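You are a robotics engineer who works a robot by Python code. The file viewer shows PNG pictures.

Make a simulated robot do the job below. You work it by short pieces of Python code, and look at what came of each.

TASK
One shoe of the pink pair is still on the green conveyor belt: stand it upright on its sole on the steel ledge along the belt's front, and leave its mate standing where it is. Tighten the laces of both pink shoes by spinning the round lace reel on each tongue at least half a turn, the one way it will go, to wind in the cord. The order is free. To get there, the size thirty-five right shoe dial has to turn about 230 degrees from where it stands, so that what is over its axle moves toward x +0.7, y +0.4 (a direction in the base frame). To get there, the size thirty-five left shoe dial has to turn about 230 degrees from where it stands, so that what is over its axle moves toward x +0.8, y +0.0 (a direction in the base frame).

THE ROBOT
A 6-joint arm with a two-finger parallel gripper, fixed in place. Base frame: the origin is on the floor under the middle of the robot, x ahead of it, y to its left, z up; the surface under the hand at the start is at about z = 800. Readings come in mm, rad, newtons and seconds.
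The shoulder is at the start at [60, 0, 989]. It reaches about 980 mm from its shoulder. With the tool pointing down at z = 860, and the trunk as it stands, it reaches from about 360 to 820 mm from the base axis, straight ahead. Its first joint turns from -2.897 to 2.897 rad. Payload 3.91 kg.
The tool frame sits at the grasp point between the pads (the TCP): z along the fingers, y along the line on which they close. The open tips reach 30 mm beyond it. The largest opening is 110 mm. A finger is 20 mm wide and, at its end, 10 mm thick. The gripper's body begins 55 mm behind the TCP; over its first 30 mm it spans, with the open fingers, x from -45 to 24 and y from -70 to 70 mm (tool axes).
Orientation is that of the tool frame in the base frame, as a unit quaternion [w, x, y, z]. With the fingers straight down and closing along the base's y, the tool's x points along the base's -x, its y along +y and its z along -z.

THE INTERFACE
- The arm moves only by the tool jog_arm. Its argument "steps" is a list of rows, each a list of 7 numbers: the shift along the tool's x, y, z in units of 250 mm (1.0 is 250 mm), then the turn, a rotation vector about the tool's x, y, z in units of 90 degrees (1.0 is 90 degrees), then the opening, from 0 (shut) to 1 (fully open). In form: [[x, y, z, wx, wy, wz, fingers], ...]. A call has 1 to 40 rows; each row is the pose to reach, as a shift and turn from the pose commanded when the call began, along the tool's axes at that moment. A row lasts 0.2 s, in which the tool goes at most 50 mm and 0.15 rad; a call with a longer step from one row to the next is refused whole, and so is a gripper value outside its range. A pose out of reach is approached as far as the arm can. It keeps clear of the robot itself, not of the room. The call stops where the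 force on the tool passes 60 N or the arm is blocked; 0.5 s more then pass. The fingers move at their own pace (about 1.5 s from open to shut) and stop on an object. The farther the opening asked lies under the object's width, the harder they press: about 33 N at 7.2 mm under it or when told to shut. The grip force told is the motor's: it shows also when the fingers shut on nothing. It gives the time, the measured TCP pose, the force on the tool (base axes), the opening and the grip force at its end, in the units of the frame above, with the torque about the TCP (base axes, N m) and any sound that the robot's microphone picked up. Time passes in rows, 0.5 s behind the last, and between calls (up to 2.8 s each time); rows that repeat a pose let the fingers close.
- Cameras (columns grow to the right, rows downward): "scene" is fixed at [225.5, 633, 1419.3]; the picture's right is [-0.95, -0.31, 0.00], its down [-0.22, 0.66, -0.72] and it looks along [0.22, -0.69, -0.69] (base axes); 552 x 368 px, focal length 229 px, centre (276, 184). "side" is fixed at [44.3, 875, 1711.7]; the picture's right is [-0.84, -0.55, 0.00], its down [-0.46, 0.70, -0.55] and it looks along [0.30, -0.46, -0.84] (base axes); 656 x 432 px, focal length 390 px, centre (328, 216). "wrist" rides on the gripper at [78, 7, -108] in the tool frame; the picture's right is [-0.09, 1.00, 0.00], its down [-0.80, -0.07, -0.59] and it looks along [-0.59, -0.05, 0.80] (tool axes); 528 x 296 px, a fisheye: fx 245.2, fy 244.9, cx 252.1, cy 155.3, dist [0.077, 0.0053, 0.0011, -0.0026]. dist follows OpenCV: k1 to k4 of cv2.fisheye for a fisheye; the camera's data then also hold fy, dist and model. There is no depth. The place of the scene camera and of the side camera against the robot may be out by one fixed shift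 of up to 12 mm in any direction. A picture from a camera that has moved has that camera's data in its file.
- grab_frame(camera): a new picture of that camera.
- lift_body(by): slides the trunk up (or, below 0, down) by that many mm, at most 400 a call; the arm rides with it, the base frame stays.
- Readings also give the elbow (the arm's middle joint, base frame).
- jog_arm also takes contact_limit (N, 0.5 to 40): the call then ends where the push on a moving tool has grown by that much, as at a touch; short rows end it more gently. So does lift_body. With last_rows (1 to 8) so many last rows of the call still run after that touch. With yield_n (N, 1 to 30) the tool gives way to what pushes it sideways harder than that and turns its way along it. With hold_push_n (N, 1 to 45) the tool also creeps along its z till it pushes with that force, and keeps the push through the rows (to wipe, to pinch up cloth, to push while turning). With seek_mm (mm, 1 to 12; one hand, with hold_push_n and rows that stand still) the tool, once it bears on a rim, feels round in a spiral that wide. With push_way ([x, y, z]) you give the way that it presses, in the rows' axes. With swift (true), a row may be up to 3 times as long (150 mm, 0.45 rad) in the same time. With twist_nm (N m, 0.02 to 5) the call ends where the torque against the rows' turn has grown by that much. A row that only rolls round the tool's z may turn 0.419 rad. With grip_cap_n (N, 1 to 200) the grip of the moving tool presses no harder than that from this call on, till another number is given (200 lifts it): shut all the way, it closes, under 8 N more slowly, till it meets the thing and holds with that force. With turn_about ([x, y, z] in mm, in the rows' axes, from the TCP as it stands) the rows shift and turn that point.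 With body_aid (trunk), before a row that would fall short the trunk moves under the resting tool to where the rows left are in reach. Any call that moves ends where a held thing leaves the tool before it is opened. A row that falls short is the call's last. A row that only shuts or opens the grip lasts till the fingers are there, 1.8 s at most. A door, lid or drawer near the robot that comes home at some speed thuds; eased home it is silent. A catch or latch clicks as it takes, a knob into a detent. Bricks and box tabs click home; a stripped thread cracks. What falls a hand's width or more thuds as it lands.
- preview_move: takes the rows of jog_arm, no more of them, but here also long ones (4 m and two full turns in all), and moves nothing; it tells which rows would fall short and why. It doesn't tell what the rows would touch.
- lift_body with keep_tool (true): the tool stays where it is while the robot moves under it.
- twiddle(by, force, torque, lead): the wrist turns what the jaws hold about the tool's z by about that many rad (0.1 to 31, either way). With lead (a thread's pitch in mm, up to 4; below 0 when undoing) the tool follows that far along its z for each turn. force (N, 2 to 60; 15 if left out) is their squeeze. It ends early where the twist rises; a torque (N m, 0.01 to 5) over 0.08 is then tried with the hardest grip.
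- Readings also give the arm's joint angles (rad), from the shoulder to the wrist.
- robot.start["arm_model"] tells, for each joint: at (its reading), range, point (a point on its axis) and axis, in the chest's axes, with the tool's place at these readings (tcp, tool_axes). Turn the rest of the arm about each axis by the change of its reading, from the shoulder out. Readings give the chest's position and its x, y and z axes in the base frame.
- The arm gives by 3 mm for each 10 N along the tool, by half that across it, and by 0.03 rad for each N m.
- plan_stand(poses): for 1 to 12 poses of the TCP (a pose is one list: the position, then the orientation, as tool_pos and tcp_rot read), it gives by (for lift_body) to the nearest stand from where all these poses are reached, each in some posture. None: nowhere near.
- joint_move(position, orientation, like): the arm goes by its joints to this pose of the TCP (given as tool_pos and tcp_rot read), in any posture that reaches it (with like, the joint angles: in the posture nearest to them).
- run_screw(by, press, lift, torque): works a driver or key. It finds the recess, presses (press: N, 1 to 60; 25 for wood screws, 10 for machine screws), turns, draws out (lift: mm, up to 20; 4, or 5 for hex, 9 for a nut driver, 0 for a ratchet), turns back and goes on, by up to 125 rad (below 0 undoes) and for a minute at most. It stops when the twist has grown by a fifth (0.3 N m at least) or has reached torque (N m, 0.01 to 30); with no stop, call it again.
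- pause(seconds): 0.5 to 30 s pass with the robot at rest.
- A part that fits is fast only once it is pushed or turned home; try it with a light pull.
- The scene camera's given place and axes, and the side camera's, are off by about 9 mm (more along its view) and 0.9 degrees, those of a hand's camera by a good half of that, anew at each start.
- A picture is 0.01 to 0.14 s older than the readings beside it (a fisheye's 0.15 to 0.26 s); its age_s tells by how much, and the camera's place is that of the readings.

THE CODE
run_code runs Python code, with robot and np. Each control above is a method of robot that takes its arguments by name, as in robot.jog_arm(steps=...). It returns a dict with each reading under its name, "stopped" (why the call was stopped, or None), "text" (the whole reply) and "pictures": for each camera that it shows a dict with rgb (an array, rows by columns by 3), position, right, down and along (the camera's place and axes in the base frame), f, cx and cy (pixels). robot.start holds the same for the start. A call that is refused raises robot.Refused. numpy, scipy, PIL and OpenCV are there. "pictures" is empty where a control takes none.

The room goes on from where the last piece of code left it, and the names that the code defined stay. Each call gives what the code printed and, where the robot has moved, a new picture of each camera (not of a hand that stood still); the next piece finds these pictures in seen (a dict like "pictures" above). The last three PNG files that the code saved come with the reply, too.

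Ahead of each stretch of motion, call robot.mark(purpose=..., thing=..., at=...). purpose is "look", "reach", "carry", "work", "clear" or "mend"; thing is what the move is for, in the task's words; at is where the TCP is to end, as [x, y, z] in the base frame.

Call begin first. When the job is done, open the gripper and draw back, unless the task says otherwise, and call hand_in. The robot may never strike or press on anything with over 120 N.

Request:
begin()

```text
The code runs in /workdir/runs/start0.
time_s: 0.0
tool_pos: [414.8, 94.0, 1156.7]
tcp_rot: [0.0, 0.0, 1.0, -0.001]
wrist_force: [-0.1, 0.9, -0.8]
moment: [-0.01, 0.0, 0.02]
grip_width: 110.0
grip_force: 0.1
joint angles: [-0.26, -0.103, 0.0, 1.855, 0.0, 1.389, 0.26]
elbow: [59.0, 3.6, 1389.8]
trunk travel left (down, up): [-414.0, 196.0]
chest position: [0.5, -0.3, 989.1]
chest axes: [[1.0, 0.0, 0.0], [0.0, 1.0, 0.0], [0.0, 0.0, 1.0]]
at 0 s; pictures: scene, wrist, side
```

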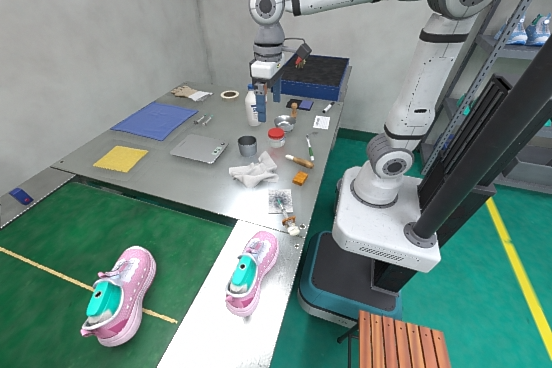

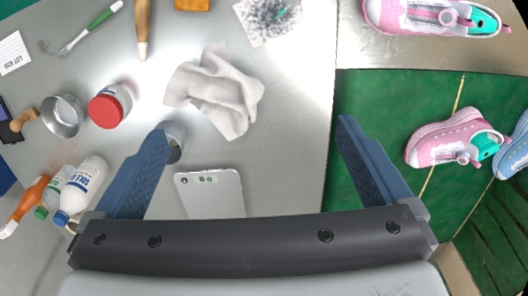

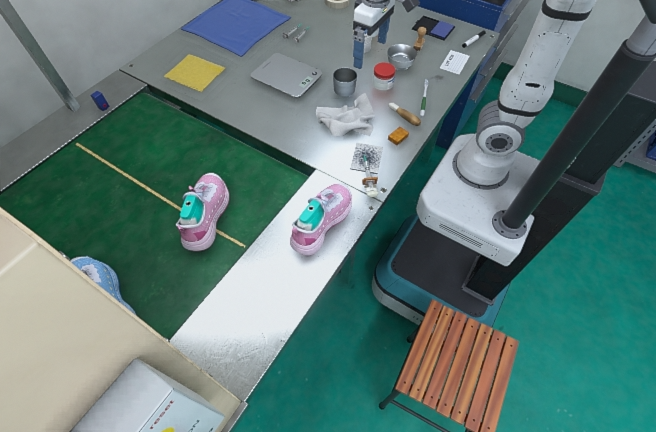

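```python
import cv2, json
from PIL import Image
print(robot.start.keys())
print(robot.start['arm_model'])
P=robot.start['pictures']
for k,v in P.items():
    print(k,{a:(b if a!='rgb' else b.shape) for a,b in v.items()})
def crop(p,box,s,name):
    im=Image.fromarray(p['rgb'] if isinstance(p,dict) else p).crop(box); im=im.resize((int(im.width*s),int(im.height*s)),Image.BICUBIC); im.save(name)
crop(P['scene'],(60,210,310,368),5,'a.png')
crop(P['side'],(150,150,380,280),5,'b.png')
crop(P['wrist'],(340,0,528,190),5,'c.png')
```

```text
dict_keys(['stopped', 'text', 'time_s', 'tool_pos', 'tcp_rot', 'wrist_force', 'moment', 'grip_width', 'grip_force', 'joint angles', 'elbow', 'trunk travel left (down, up)', 'chest position', 'chest axes', 'pictures', 'arm_model'])
{'at': [-0.26023, -0.1021, 0.0, 1.85494, 0.0, 1.38893, 0.26023], 'range': [[-2.86234, 2.86234], [-1.46608, 2.05949], [0.0, 0.0], [0.03491, 2.56563], [-2.86234, 2.86234], [-2.00713, 2.00713], [-3.00197, 3.00197]], 'point': [[60.0, 0.0, -159.8], [60.0, 0.0, 0.2], [48.1, -3.2, 119.5], [56.9, -0.9, 401.9], [176.0, 30.8, 417.7], [415.1, 94.5, 372.2], [415.1, 94.5, 302.2]], 'axis': [[0.0, 0.0, -1.0], [-0.2572, 0.9664, 0.0], [0.0, 0.0, 0.0], [-0.2572, 0.9664, 0.0], [0.9504, 0.253, -0.1809], [-0.2572, 0.9663, 0.0], [0.0001, 0.0, -1.0]], 'slides': [False, False, False, False, False, False, False], 'tcp': [415.1, 94.5, 167.2], 'tool_axes': [[-1.0, 0.0, -0.0001], [0.0, 1.0, 0.0], [0.0001, 0.0, -1.0]]}
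scene {'position': array([ 225.5,  633. , 1419.3]), 'right': array([-0.9503, -0.3113,  0.    ]), 'down': array([-0.2155,  0.6577, -0.7218]), 'along': array([ 0.2247, -0.686 , -0.6921]), 'f': 229.0, 'cx': 276.0, 'cy': 184.0, 'age_s': 0.037, 'rgb': (368, 552, 3)}
wrist {'position': array([ 337.5,  100.9, 1263.9]), 'right': array([ 8.710e-02,  9.962e-01, -4.000e-04]), 'down': array([ 0.8006, -0.0698,  0.5951]), 'along': array([ 0.5928, -0.0522, -0.8037]), 'f': 245.2, 'cx': 252.1, 'cy': 155.3, 'fy': 244.9, 'dist': array([ 0.077 ,  0.0053,  0.0011, -0.0026]), 'model': 'fisheye', 'age_s': 0.197, 'rgb': (296, 528, 3)}
side {'position': array([  44.3,  875. , 1711.7]), 'right': array([-0.8362, -0.5484,  0.    ]), 'down': array([-0.4588,  0.6996, -0.5478]), 'along': array([ 0.3004, -0.4581, -0.8366]), 'f': 389.7, 'cx': 328.0, 'cy': 216.0, 'age_s': 0.022, 'rgb': (432, 656, 3)}
at 0 s; pictures: a.png, b.png, c.png
```

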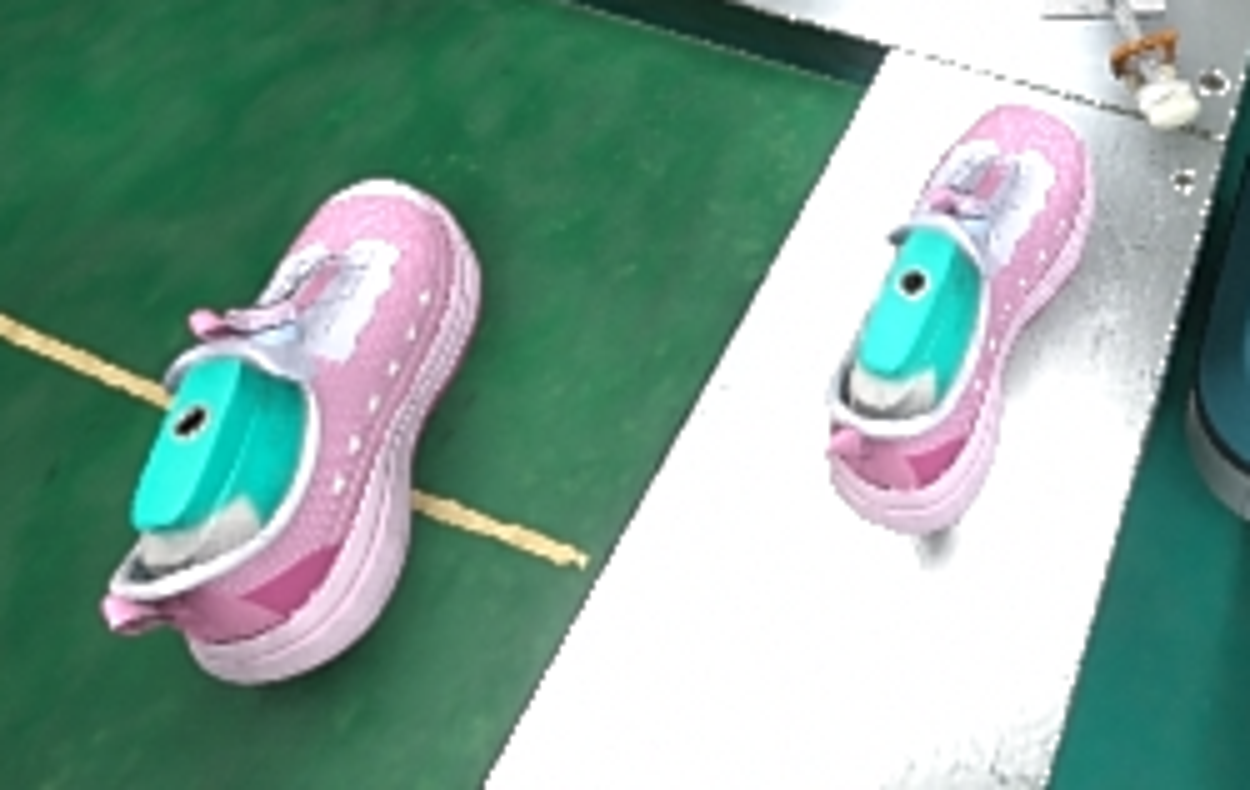

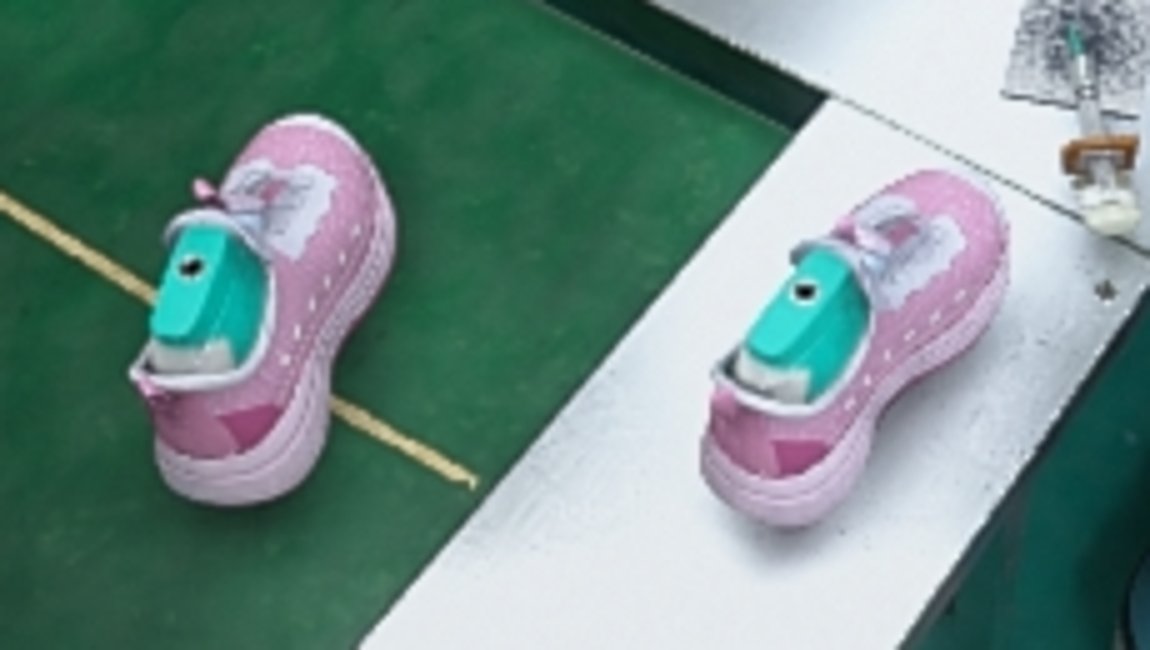

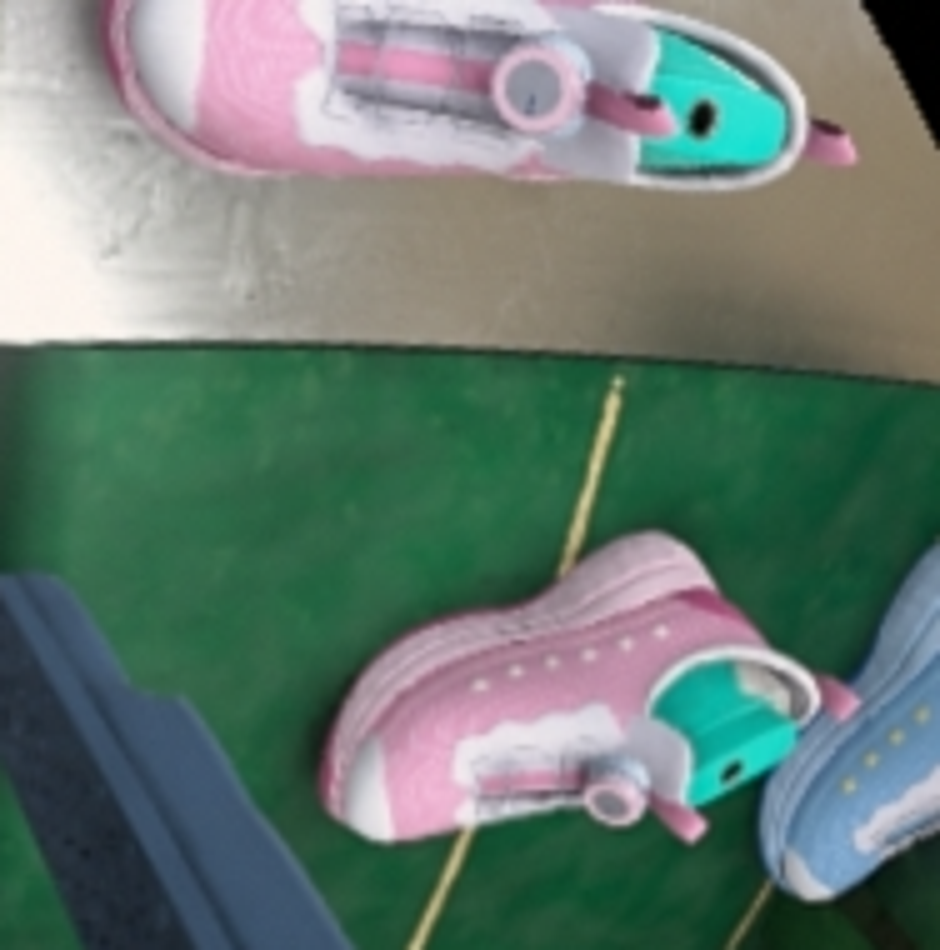

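```python
from scipy.spatial.transform import Rotation as Rot
from scipy.optimize import least_squares
np.set_printoptions(precision=3,suppress=True,linewidth=150)
def ray(p,u,v):
    if p.get('model')=='fisheye':
        K=np.array([[p['f'],0,p['cx']],[0,p['fy'],p['cy']],[0,0,1.]])
        x,y=cv2.fisheye.undistortPoints(np.array([[[u,v]]],float),K,np.array(p['dist'],float))[0,0]
    else:
        x,y=(u-p['cx'])/p['f'],(v-p['cy'])/p['f']
    d=x*p['right']+y*p['down']+p['along']
    return np.array(p['position'],float),d/np.linalg.norm(d)
def proj(p,X):
    X=np.atleast_2d(np.array(X,float))-p['position']
    c=np.stack([X@p['right'],X@p['down'],X@p['along']],1)
    if p.get('model')=='fisheye':
        r=np.hypot(c[:,0],c[:,1]); th=np.arctan2(r,c[:,2]); k=p['dist']
        td=th*(1+k[0]*th**2+k[1]*th**4+k[2]*th**6+k[3]*th**8)
        return np.stack([p['cx']+p['f']*td*c[:,0]/r,p['cy']+p['fy']*td*c[:,1]/r],1)
    return np.stack([p['cx']+p['f']*c[:,0]/c[:,2],p['cy']+p['f']*c[:,1]/c[:,2]],1)
def tri(obs):
    A=np.zeros((3,3));b=np.zeros(3);rs=[ray(*o) for o in obs]
    for o,d in rs:
        M=np.eye(3)-np.outer(d,d);A+=M;b+=M@o
    X=np.linalg.solve(A,b)
    return X,np.array([np.linalg.norm(np.cross(X-o,d)) for o,d in rs])
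def onz(p,u,v,z):
    o,d=ray(p,u,v);return o+d*(z-o[2])/d[2]
sc=lambda x,y:(P['scene'],60+x/5-.5,210+y/5-.5)
sd=lambda x,y:(P['side'],150+x/5-.5,150+y/5-.5)
wr=lambda x,y:(P['wrist'],340+x/5-.5,y/5-.5)
F={'holeB':[sc(190,422),sd(191,267),wr(732,772)],
'holeL':[sc(912,282),sd(805,291),wr(703,118)],
'yellow end':[sc(587,561),sd(477,485),wr(619,378)],
'tongue tab B':[sc(203,322),sd(203,188),wr(695,828)],
'heel tab B':[sc(115,610),sd(150,390),wr(848,705)],
'heel tab L':[sc(843,443),sd(724,403),wr(845,148)],
'tongue tab L':[sc(940,200),sd(846,228),wr(660,115)],
}
for k,o in F.items(): print(k,*tri(o),'|',tri(o[:2])[0],tri([o[0],o[2]])[0],tri(o[1:])[0])
print('ledge corner',*tri([sc(890,48),sd(829,93)]))
print('screw',*tri([sc(1184,181),sd(1105,290)]))
P1={c:robot.grab_frame(camera=c)['pictures'][c] for c in ['scene','side','wrist']}
for c in P1: print(c,np.abs(P1[c]['rgb'].astype(int)-P[c]['rgb']).mean())
crop(P1['side'],(0,0,656,432),2.2,'a.png')
crop(P1['scene'],(0,0,552,368),2.5,'b.png')
crop(P1['wrist'],(0,0,528,296),2.7,'c.png')
```

```text
holeB [628.642 589.588 931.644] [16.434 14.866  5.308] | [732.233 558.353 804.178] [616.155 574.844 944.26 ] [632.954 602.768 925.465]
holeL [366.993 442.329 940.692] [12.264 12.743  6.737] | [412.379 386.327 824.608] [363.88  432.941 949.8  ] [366.332 451.577 933.23 ]
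yellow end [496.276 565.298 808.747] [16.798 15.543  6.537] | [578.724 526.27  642.39 ] [488.105 550.759 825.865] [497.924 578.151 799.805]
tongue tab B [643.195 558.419 949.488] [16.032 14.754  5.396] | [754.752 518.94  820.416] [630.355 544.803 960.941] [648.291 571.11  943.104]
heel tab B [596.626 650.617 931.5  ] [17.573 15.255  5.823] | [684.301 633.947 816.373] [584.99  633.266 945.675] [598.973 664.955 925.986]
heel tab L [365.688 512.888 938.66 ] [13.709 13.183  4.958] | [413.399 466.764 811.398] [363.296 501.731 949.274] [364.667 524.029 932.112]
tongue tab L [366.365 409.211 955.436] [12.066 12.275  5.862] | [411.378 346.242 841.574] [363.804 400.367 964.328] [365.773 417.964 947.475]
ledge corner [491.183 246.687 815.01 ] [12.934 12.934]
screw [284.461 274.952 805.017] [11.887 11.887]
scene 0.8235057629699643
side 0.8012164540048178
wrist 13.791333947583947
at 0 s; pictures: a.png, b.png, c.png
```

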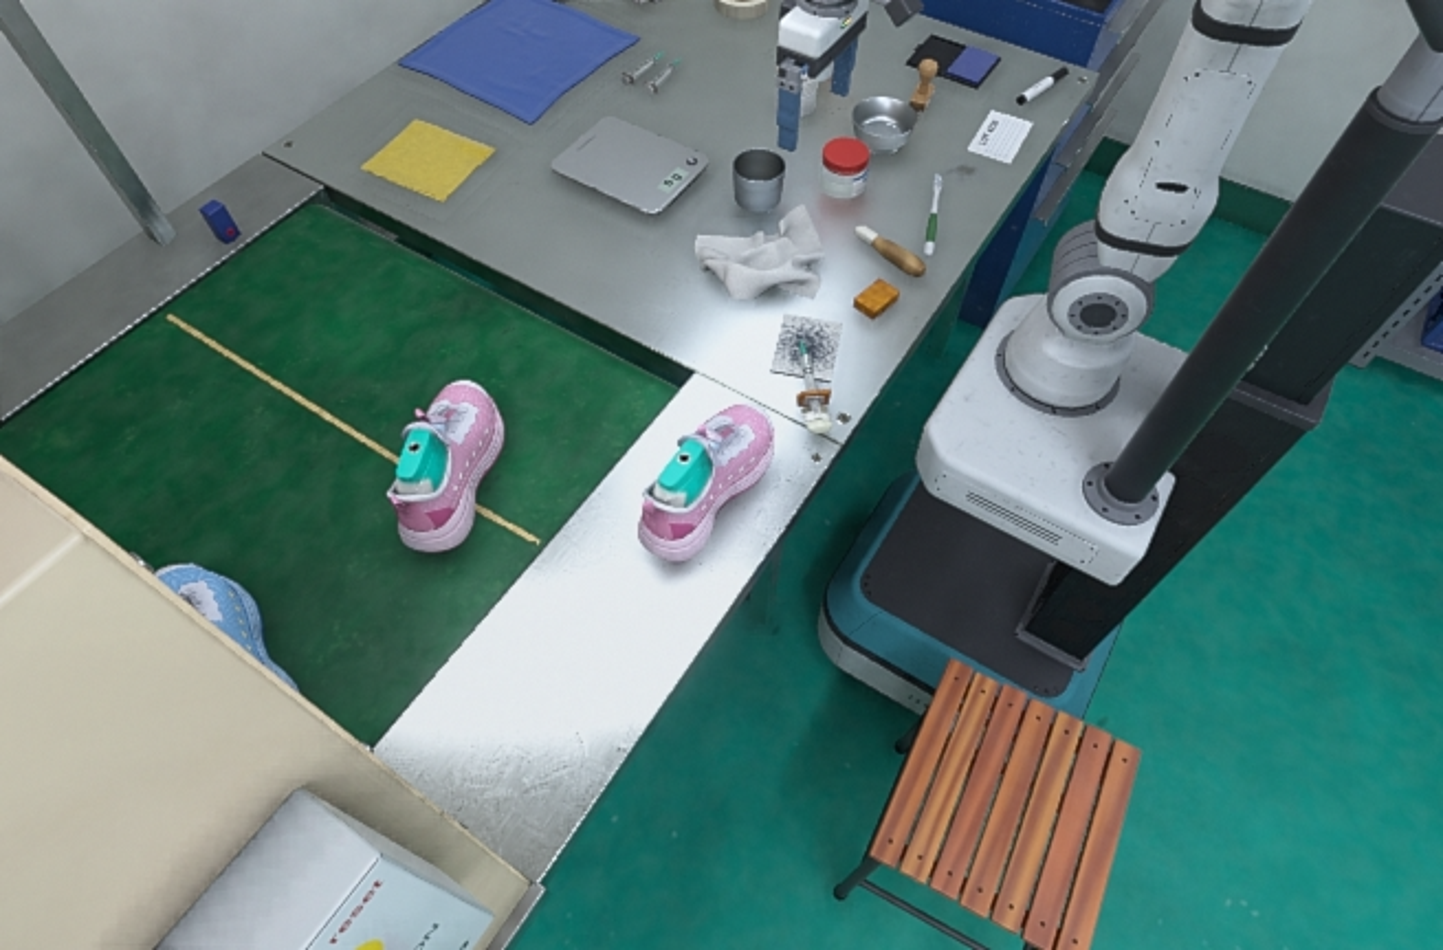

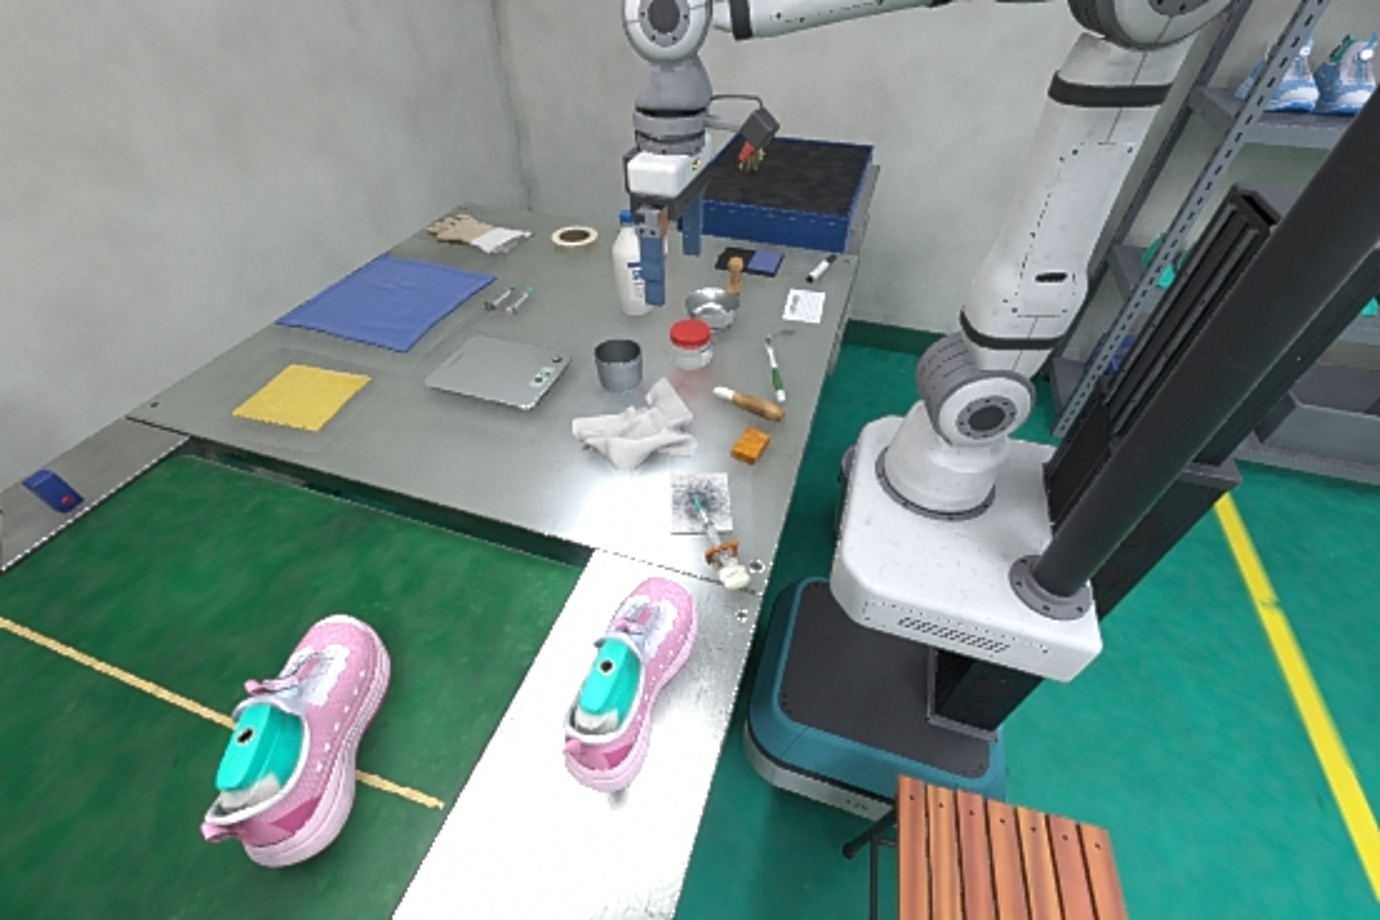

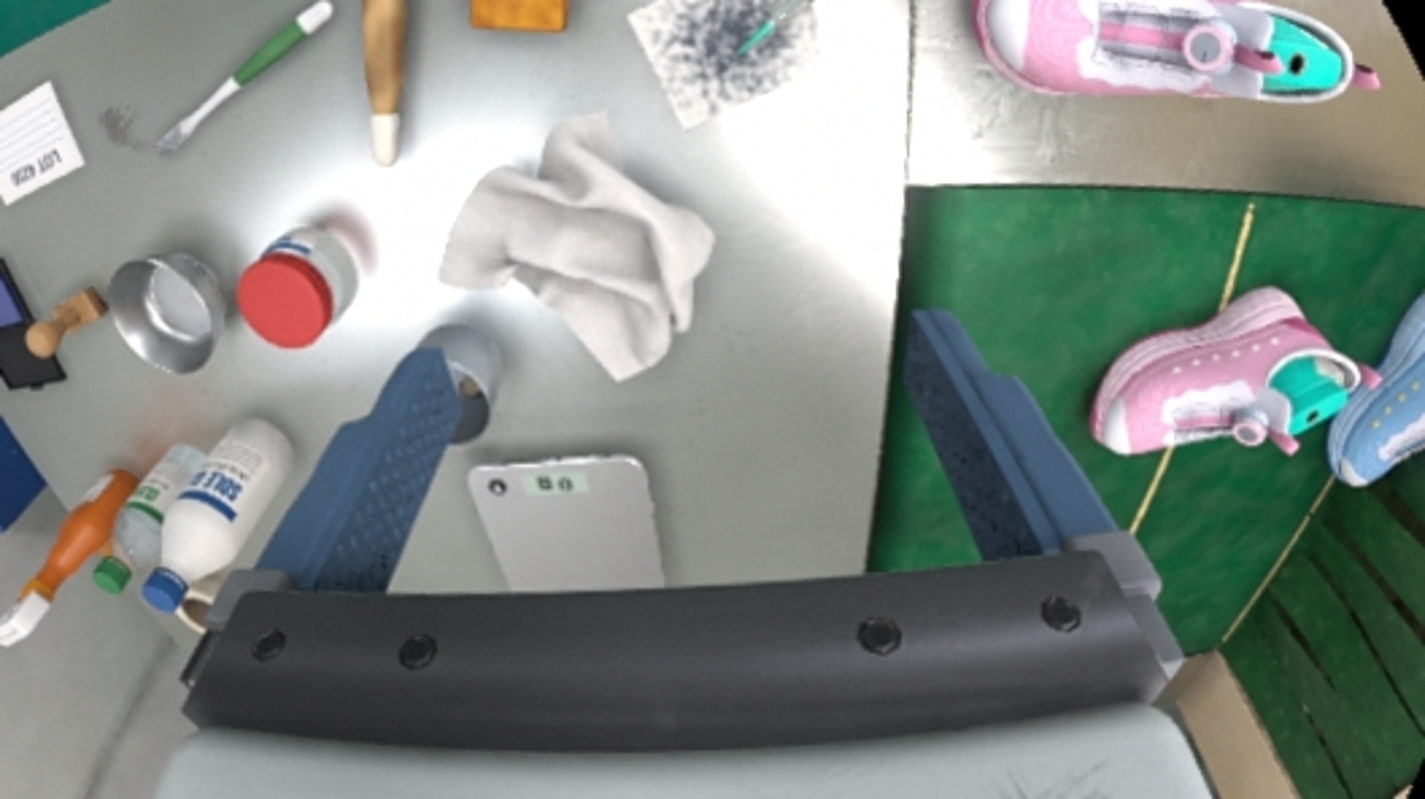

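```python
from PIL import ImageDraw
def gcrop(p,box,s,name,step=10,pts=None,lines=None):
    rgb=p['rgb'] if isinstance(p,dict) else p
    im=Image.fromarray(rgb).crop(box); im=im.resize((int(im.width*s),int(im.height*s)),Image.BICUBIC)
    d=ImageDraw.Draw(im)
    T=lambda u,v:((u+.5-box[0])*s,(v+.5-box[1])*s)
    if step:
        for u in range(-(-box[0]//step)*step,box[2],step):
            x,_=T(u,0); d.line([x,0,x,8],fill='red'); d.text((x+2,8),str(u),fill='red')
        for v in range(-(-box[1]//step)*step,box[3],step):
            _,y=T(0,v); d.line([0,y,8,y],fill='red'); d.text((10,y-4),str(v),fill='red')
    if pts is not None:
        for u,v in pts:
            x,y=T(u,v); d.ellipse([x-2,y-2,x+2,y+2],fill='red')
    if lines is not None:
        for L,c in lines: d.line([T(*q) for q in L],fill=c,width=1)
    im.save(name)
gcrop(P['scene'],(160,50,350,250),6,'a.png')
gcrop(P['side'],(240,0,480,220),6,'b.png')
gcrop(P['wrist'],(0,0,360,220),4,'c.png')
```

```text
at 0 s; pictures: a.png, b.png, c.png
```

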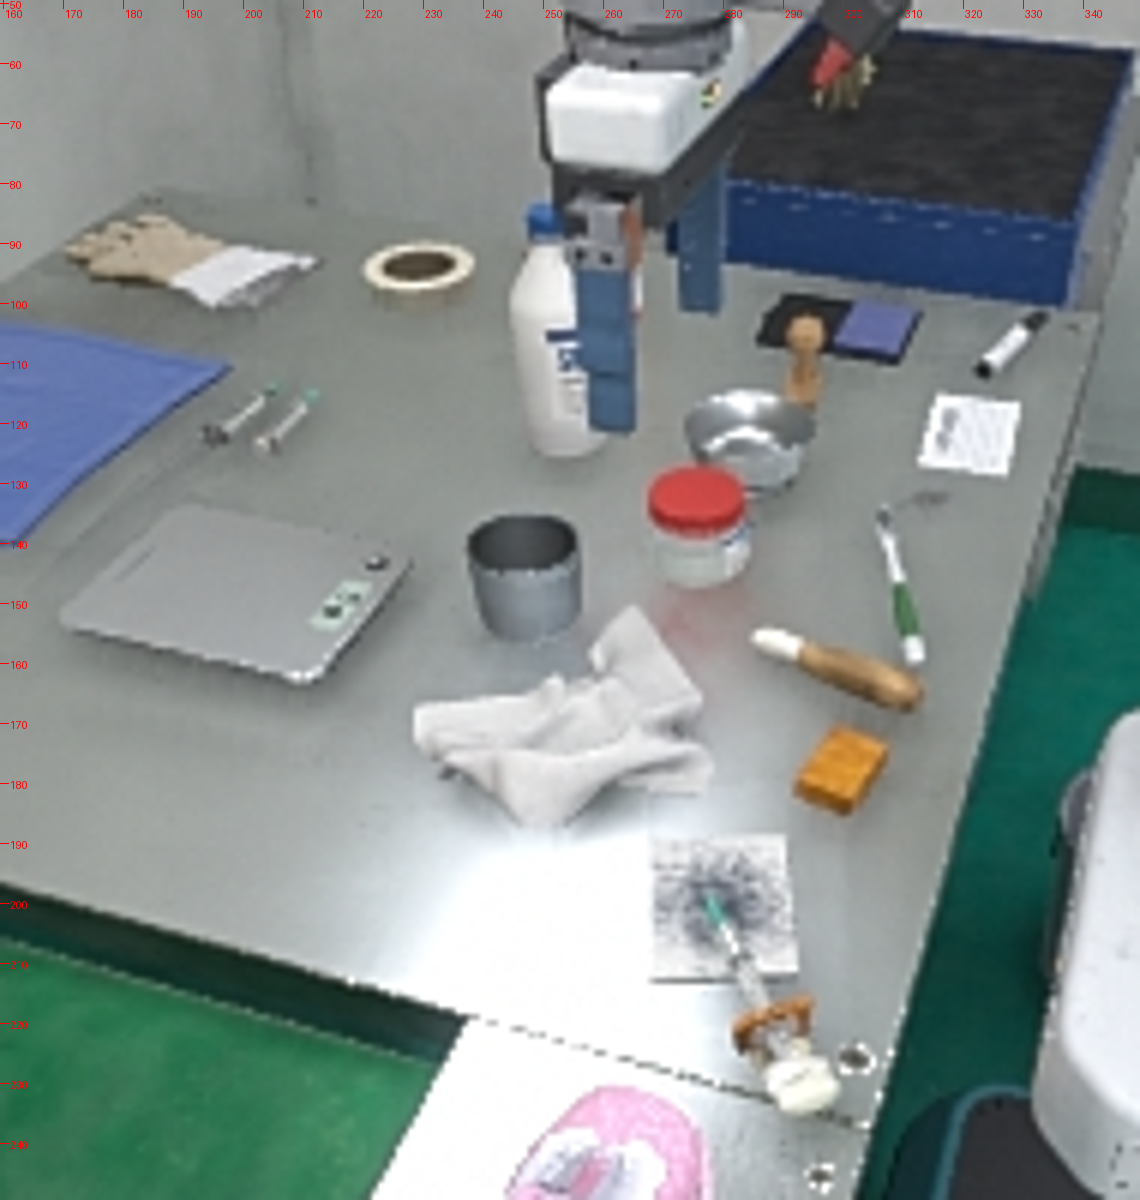

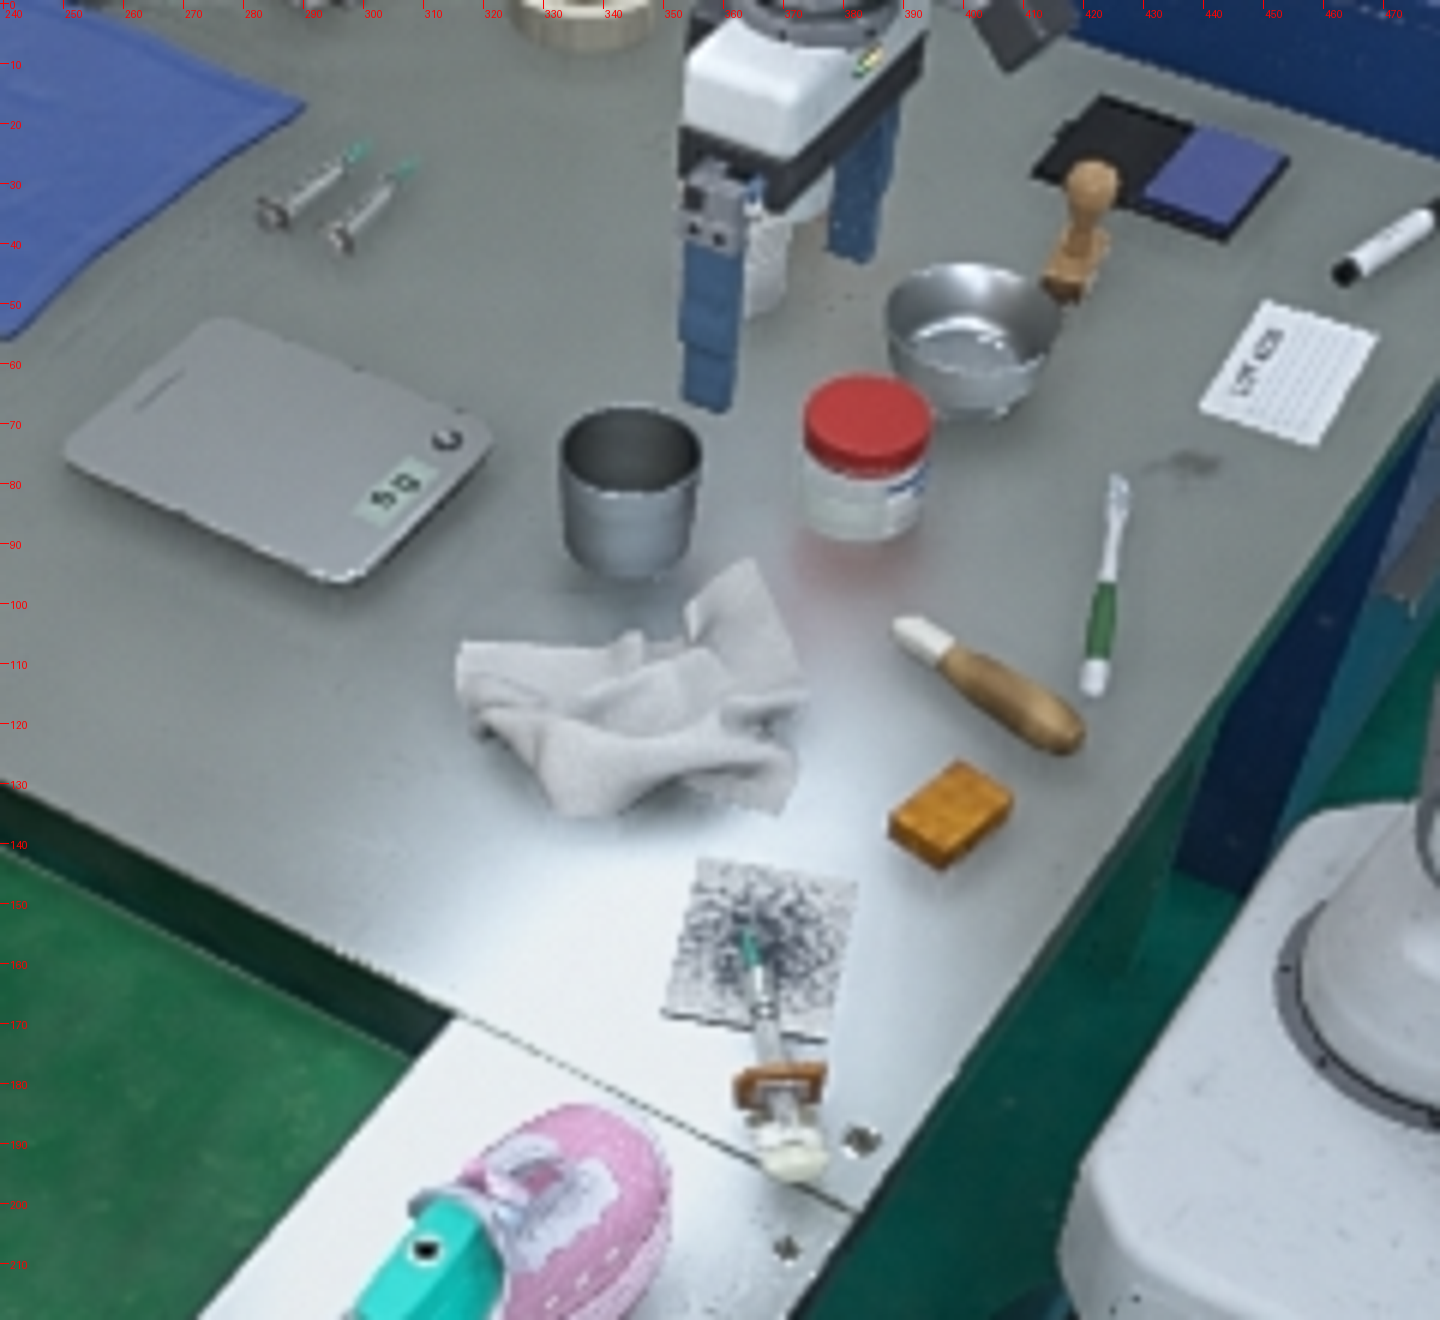

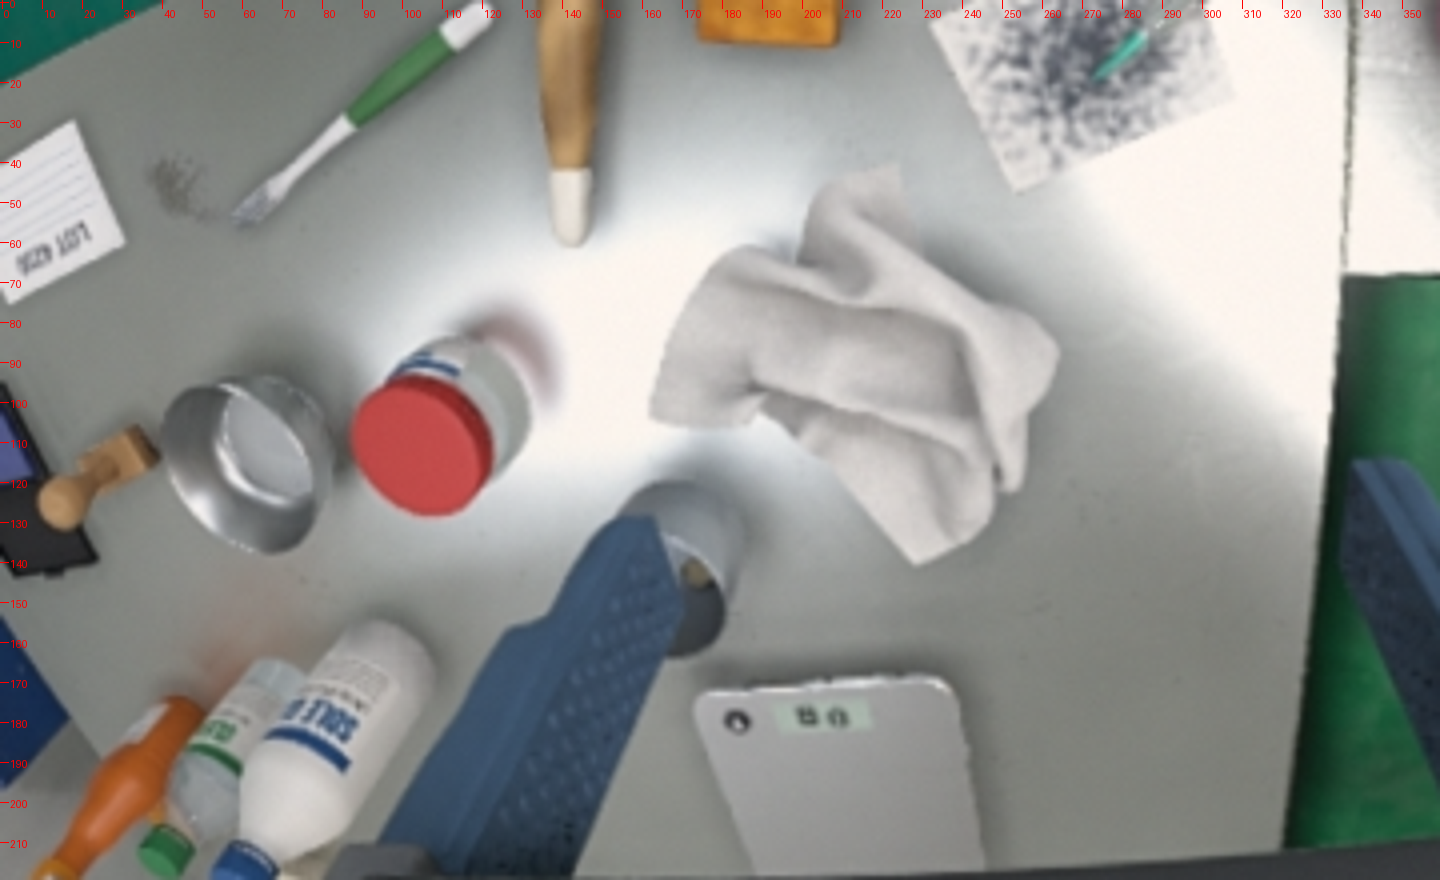

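```python
def Rq(q): return Rot.from_quat([q[1],q[2],q[3],q[0]]).as_matrix()
def qR(R):
    q=Rot.from_matrix(R).as_quat(); return [q[3],q[0],q[1],q[2]]
PIC={'sc0':('scene',P['scene']),'sd0':('side',P['side']),'w0':('wrist',P['wrist'])}
POSE={'w0':(np.array(robot.start['tool_pos']),Rq(robot.start['tcp_rot']))}
OBS={}
def add(pic,box,s,**kw):
    for n,(x,y) in kw.items(): OBS.setdefault(n,{})[pic]=(box[0]+x/s-.5,box[1]+y/s-.5)
add('sc0',(60,210),5,holeB=(190,422),holeL=(912,282),yend=(587,561),ttB=(203,322),htB=(115,610),htL=(843,443),ttL=(940,200),lc=(890,48),screw=(1184,181))
add('sd0',(150,150),5,holeB=(191,267),holeL=(805,291),yend=(477,485),ttB=(203,188),htB=(150,390),htL=(724,403),ttL=(846,228),lc=(829,93),screw=(1105,290))
add('w0',(340,0),5,holeB=(732,772),holeL=(703,118),yend=(619,378),ttB=(695,828),htB=(848,705),htL=(845,148),ttL=(660,115))
add('sc0',(160,50),6,c1=(919,465),c2=(1009,476),c3=(937,393),c4=(1021,400),lid=(697,492),knob=(806,331),btn=(376,563),p1=(654,838),p2=(651,980),p3=(786,835),rag=(635,604),screw2=(854,1058),blue=(232,367),fL=(613,433),fR=(700,313))
add('sd0',(240,0),6,c1=(1199,406),c2=(1316,446),c3=(1266,298),c4=(1379,335),lid=(868,415),knob=(1093,184),btn=(447,439),p1=(698,858),p2=(663,1013),p3=(858,882),rag=(750,557),screw2=(861,1140),blue=(306,104),fL=(705,410),fR=(850,260))
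add('w0',(0,0),4,c1=(127,243),c2=(75,119),c3=(8,304),lid=(418,452),knob=(63,503),btn=(737,721),p1=(1015,193),p2=(1238,98),rag=(650,415),lc=(1342,274))
p0,R0=POSE['w0']
KNOWN={'fL':(p0+R0@[0,65,30],1.5),'fR':(p0+R0@[0,-55,30],1.5)}
PLANE=['c1','c2','c3','c4','p1','p2','p3','screw','screw2','lc']
TOOLOBS=[('w0',[10,55,30],(1352/4-.5,462/4-.5)),('w0',[10,-55,30],(655/4-.5,516/4-.5))]
CAL={k:np.zeros(6) for k in ['scene','side','wrist']}
def corr(p,c):
    M=np.stack([p['right'],p['down'],p['along']],1)
    q=dict(p); q['position']=np.array(p['position'])+M@c[:3]
    M2=M@Rot.from_rotvec(c[3:]).as_matrix()
    q['right'],q['down'],q['along']=M2.T
    return q
def cam(n): return corr(PIC[n][1],CAL[PIC[n][0]])
def BA(verbose=True):
    global X3,ZT
    names=[n for n in OBS if len(OBS[n])>=2]
    X0=[tri([(cam(k),*uv) for k,uv in OBS[n].items()])[0] for n in names]
    x0=np.concatenate([CAL['scene'],CAL['side'],CAL['wrist'],[800],np.ravel(X0)])
    def f(x,det=False):
        C={'scene':x[:6],'side':x[6:12],'wrist':x[12:18]}; X=x[19:].reshape(-1,3); r=[];D=[]
        for k,(cn,p) in PIC.items():
            idx=[i for i,n in enumerate(names) if k in OBS[n]]
            if not idx: continue
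            e=proj(corr(p,C[cn]),X[idx])-np.array([OBS[names[i]][k] for i in idx])
            r.append((e/0.5).ravel()); D+=[(names[i],k,ee) for i,ee in zip(idx,e)]
        for k,t,uv in TOOLOBS:
            e=proj(corr(PIC[k][1],C['wrist']),POSE[k][0]+POSE[k][1]@t)[0]-uv; r.append(e/2.5); D.append(('tool',k,e))
        for cn,(a,b) in {'scene':(8,.011),'side':(8,.011),'wrist':(3,.006)}.items(): r+= [C[cn][:3]/a,C[cn][3:]/b]
        for i,n in enumerate(names):
            if n in KNOWN: r.append((X[i]-KNOWN[n][0])/KNOWN[n][1])
            if n in PLANE: r.append([(X[i,2]-x[18])/0.7])
        r.append([(x[18]-800)/5])
        return D if det else np.concatenate(r)
    s=least_squares(f,x0,loss='soft_l1',f_scale=1.5,x_scale='jac')
    x=s.x; CAL.update(scene=x[:6],side=x[6:12],wrist=x[12:18]); ZT=x[18]
    X3=dict(zip(names,x[19:].reshape(-1,3)))
    if verbose:
        print({k:np.round(v,4).tolist() for k,v in CAL.items()},ZT,s.cost)
        print([(a,b,np.round(e,1).tolist()) for a,b,e in f(x,True) if np.linalg.norm(e)>1.0])
BA()
for n,v in X3.items(): print(n,v)
gcrop(P['side'],(0,180,330,432),4,'a.png')
gcrop(P1['wrist'],(400,100,528,296),6,'b.png')
gcrop(P1['wrist'],(410,0,520,50),12,'c.png')
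```

```text
{'scene': [8.6764, 7.0184, -13.6585, -0.0182, -0.005, -0.0031], 'side': [1.9394, -4.6111, 0.8969, -0.0072, 0.0121, 0.0032], 'wrist': [1.4671, -5.0156, 0.7764, -0.0035, -0.005, -0.0009]} 804.967636785118 19.690242978664408
[('tool', 'w0', [-0.1, -2.5]), ('tool', 'w0', [1.5, -2.5])]
holeB [624.001 594.214 923.694]
holeL [359.613 445.773 931.17 ]
yend [490.533 570.88  798.029]
ttB [638.632 562.531 941.583]
htB [591.832 655.883 924.224]
htL [358.801 517.32  930.001]
ttL [359.163 412.126 946.154]
lc [478.642 248.886 804.573]
screw [269.584 284.818 804.994]
c1 [ 364.347 -399.691  804.936]
c2 [ 288.98  -404.103  804.94 ]
c3 [ 373.177 -526.051  804.956]
c4 [ 298.153 -530.926  804.987]
lid [ 498.907 -206.943  863.604]
knob [ 489.177 -483.348  865.194]
btn [ 723.206 -105.611  818.323]
p1 [429.698  93.453 805.206]
p2 [392.347 195.372 805.194]
p3 [351.662  61.474 804.982]
rag [506.104 -88.498 841.454]
screw2 [270.573 209.69  804.975]
blue [1014.142 -364.845  805.23 ]
fL [ 414.185  158.946 1126.18 ]
fR [ 414.415   39.225 1125.942]
at 0 s; pictures: a.png, b.png, c.png
```

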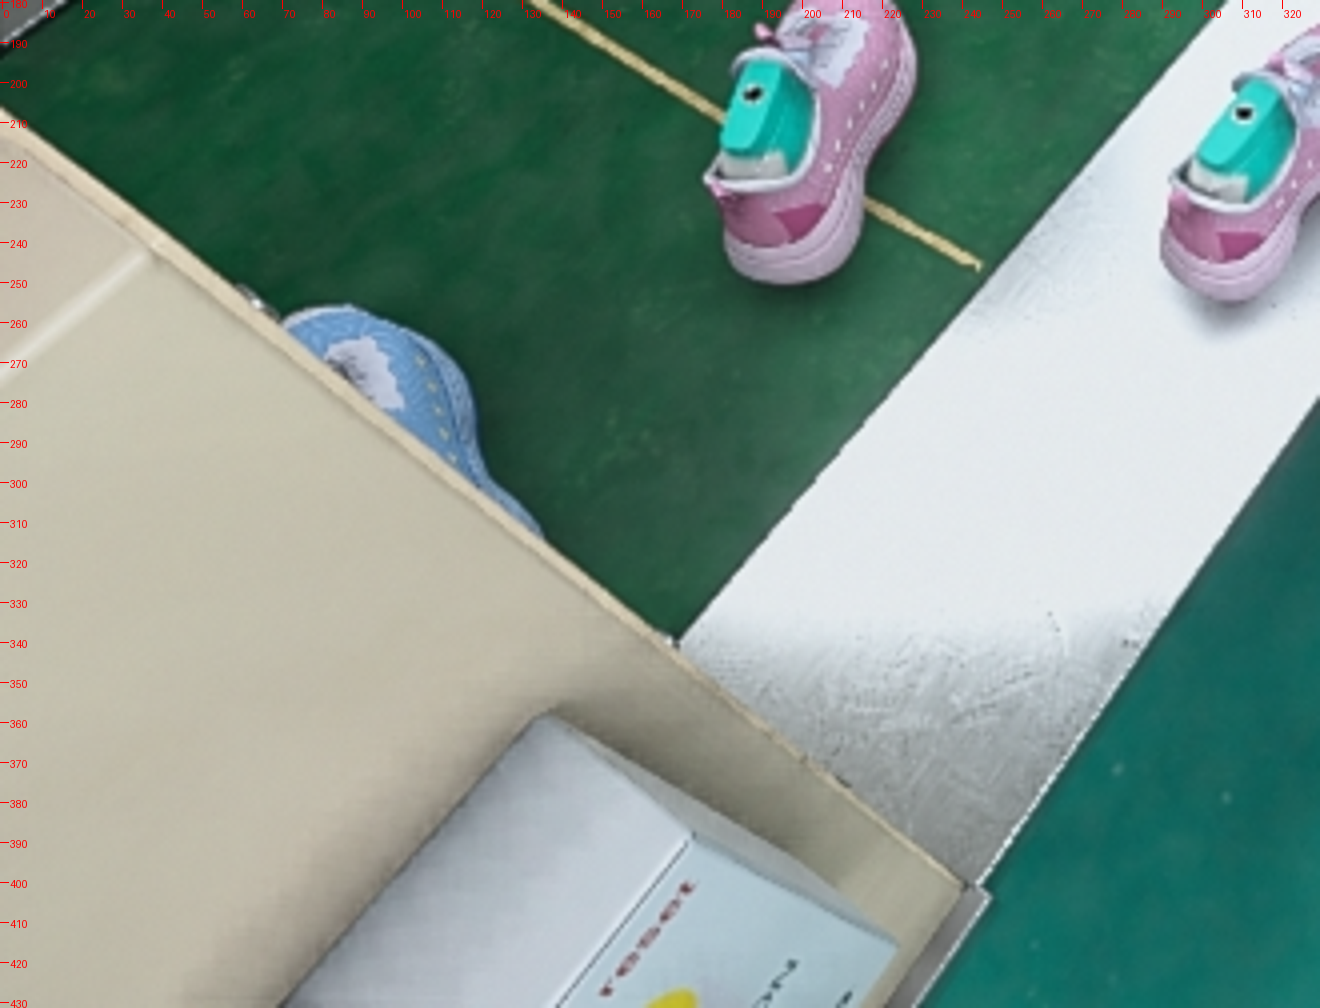

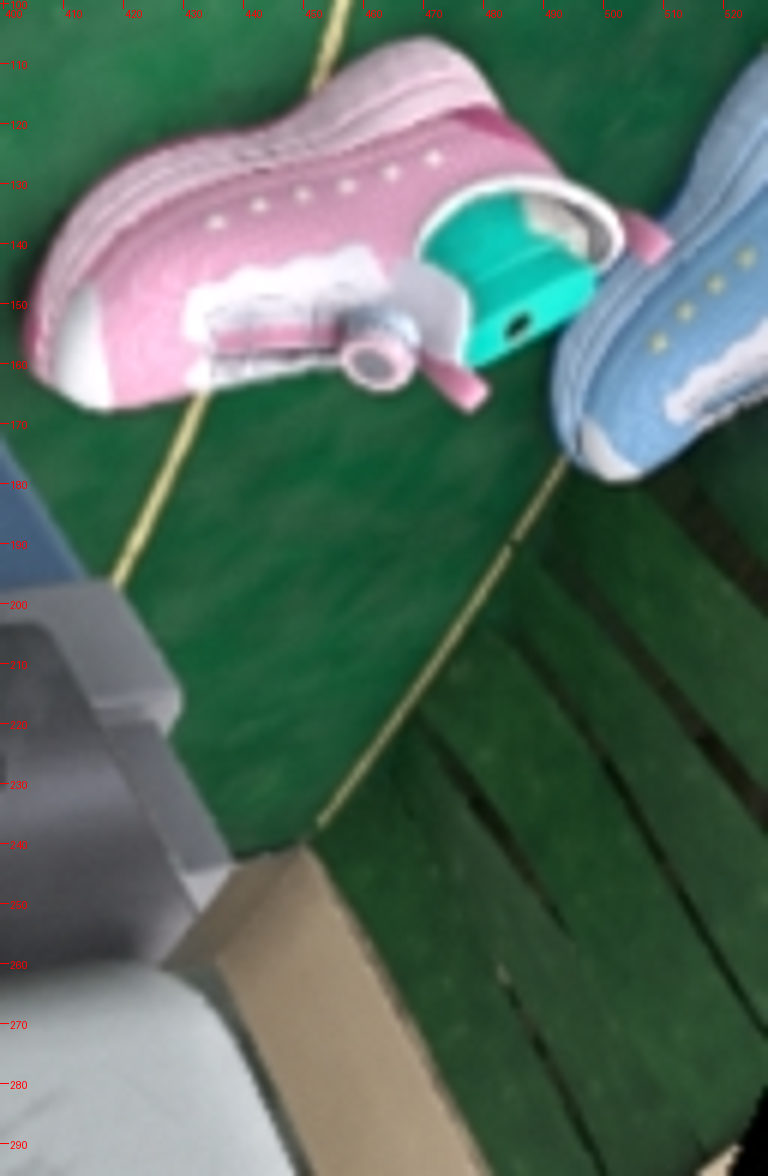

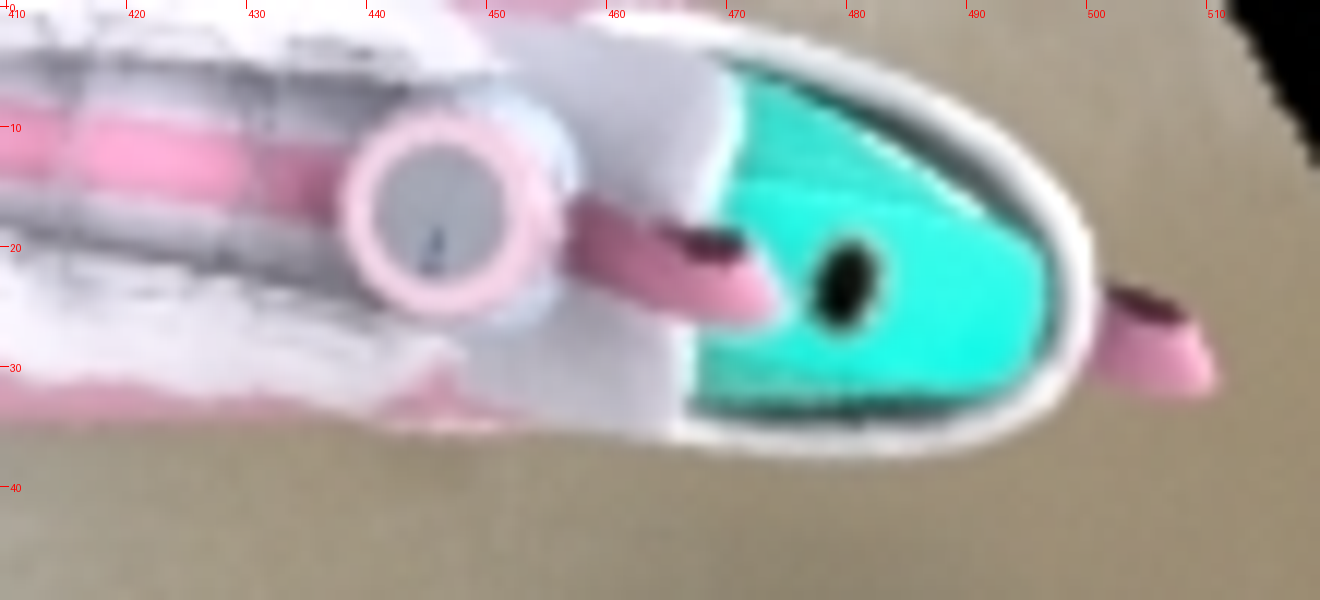

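```python
def onplane(p,uv,X,n):
    o,d=ray(p,*uv); return o+d*((X-o)@n)/(d@n)
def unit(v): v=np.array(v,float); return v/np.linalg.norm(v)
Z=np.array([0,0,1.])
fB=unit((X3['ttB']-X3['htB'])*[1,1,0]); nB=np.cross(Z,fB); print(fB,np.degrees(np.arctan2(fB[0],-fB[1])))
w=cam('w0')
for n,(x,y) in dict(dial=(372,368),toe=(40,370),lace0=(210,345),tongue=(465,345),lastback=(596,285)).items():
    X=onplane(w,(400+x/6-.5,100+y/6-.5),X3['holeB'],nB); print(n,X,(X-X3['holeB'])@fB,X[2]-X3['holeB'][2])
for z in (900,910,920,930): print(onz(w,410+440/12-.5,210/12-.5,z))
s=cam('sd0')
print('tunnel',onz(s,241,400,805),onz(s,169,341,805),'ledge front',onz(s,244,400,805),onz(s,329,279,805),'blue toe',onz(s,80,257,820))
AM=robot.start['arm_model']
JI=[0,1,3,4,5,6]
def FK(q,cz=989.1,full=False):
    R=np.eye(3);t=np.zeros(3);pts=[]
    for i in range(7):
        pt=np.array(AM['point'][i]); pts.append(R@pt+t+[0,0,cz])
        if i==2: continue
        Ri=Rot.from_rotvec(unit(AM['axis'][i])*(q[i]-AM['at'][i])).as_matrix()
        t=t+R@(pt-Ri@pt); R=R@Ri
    p=R@np.array(AM['tcp'])+t+[0,0,cz]; Rt=R@np.array(AM['tool_axes']).T
    return (p,Rt,pts) if full else (p,Rt)
def IK(p,R,q0,cz=989.1):
    def f(x):
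        q=np.zeros(7);q[JI]=x;a,b=FK(q,cz)
        return np.r_[(a-p)/200,Rot.from_matrix(b@R.T).as_rotvec()]
    s=least_squares(f,np.array(q0)[JI],method='lm');q=np.zeros(7);q[JI]=s.x
    return q,np.linalg.norm(s.fun)*200
def dialR(a,phi):
    # tool z=-a ; camera (tool x) at phi clockwise from top as seen by the hand
    z=-unit(a); up=unit(Z-(Z@z)*z); x=Rot.from_rotvec(z*np.radians(phi)).apply(up)
    return np.stack([x,np.cross(z,x),z],1)
aL=unit([0,-.8,.6]); q=np.array(AM['at'])
for phi in range(-90,-200,-30):
    q,e=IK(np.array([360,375,925])+aL*22,dialR(aL,phi),q); print(phi,q,e)
```

```text
[ 0.448 -0.894  0.   ] 26.626060820211965
dial [650.084 542.186 909.297] 58.20005822877094 -14.396826190657293
toe [698.757 445.098 836.391] 166.80476319135488 -87.3030488311681
lace0 [670.283 501.896 863.694] 103.26967976249253 -59.999877310655506
tongue [634.111 574.047 919.898] 22.558834177067716 -3.795512810654259
lastback [607.216 627.694 924.753] -37.45242244102091 1.0598037658525072
[360.117 401.194 900.   ]
[359.394 392.909 910.   ]
[358.671 384.623 920.   ]
[357.948 376.337 930.   ]
tunnel [258.817 865.138 805.   ] [476.394 858.654 805.   ] ledge front [253.472 861.695 805.   ] [251.319 530.512 805.   ] blue toe [811.118 829.253 820.   ]
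-90 [-0.573  0.268  0.     2.361  1.694  0.744 -0.916] 3.7118701378277437e-13
-120 [-0.573  0.268  0.     2.361  1.694  0.744 -1.44 ] 2.2155232653454633e-13
-150 [-0.573  0.268  0.     2.361  1.694  0.744 -1.963] 1.779212776995386e-13
-180 [-0.573  0.268  0.     2.361  1.694  0.744 -2.487] 3.294425011447475e-13
at 0 s; pictures: none, as the robot has not moved
```

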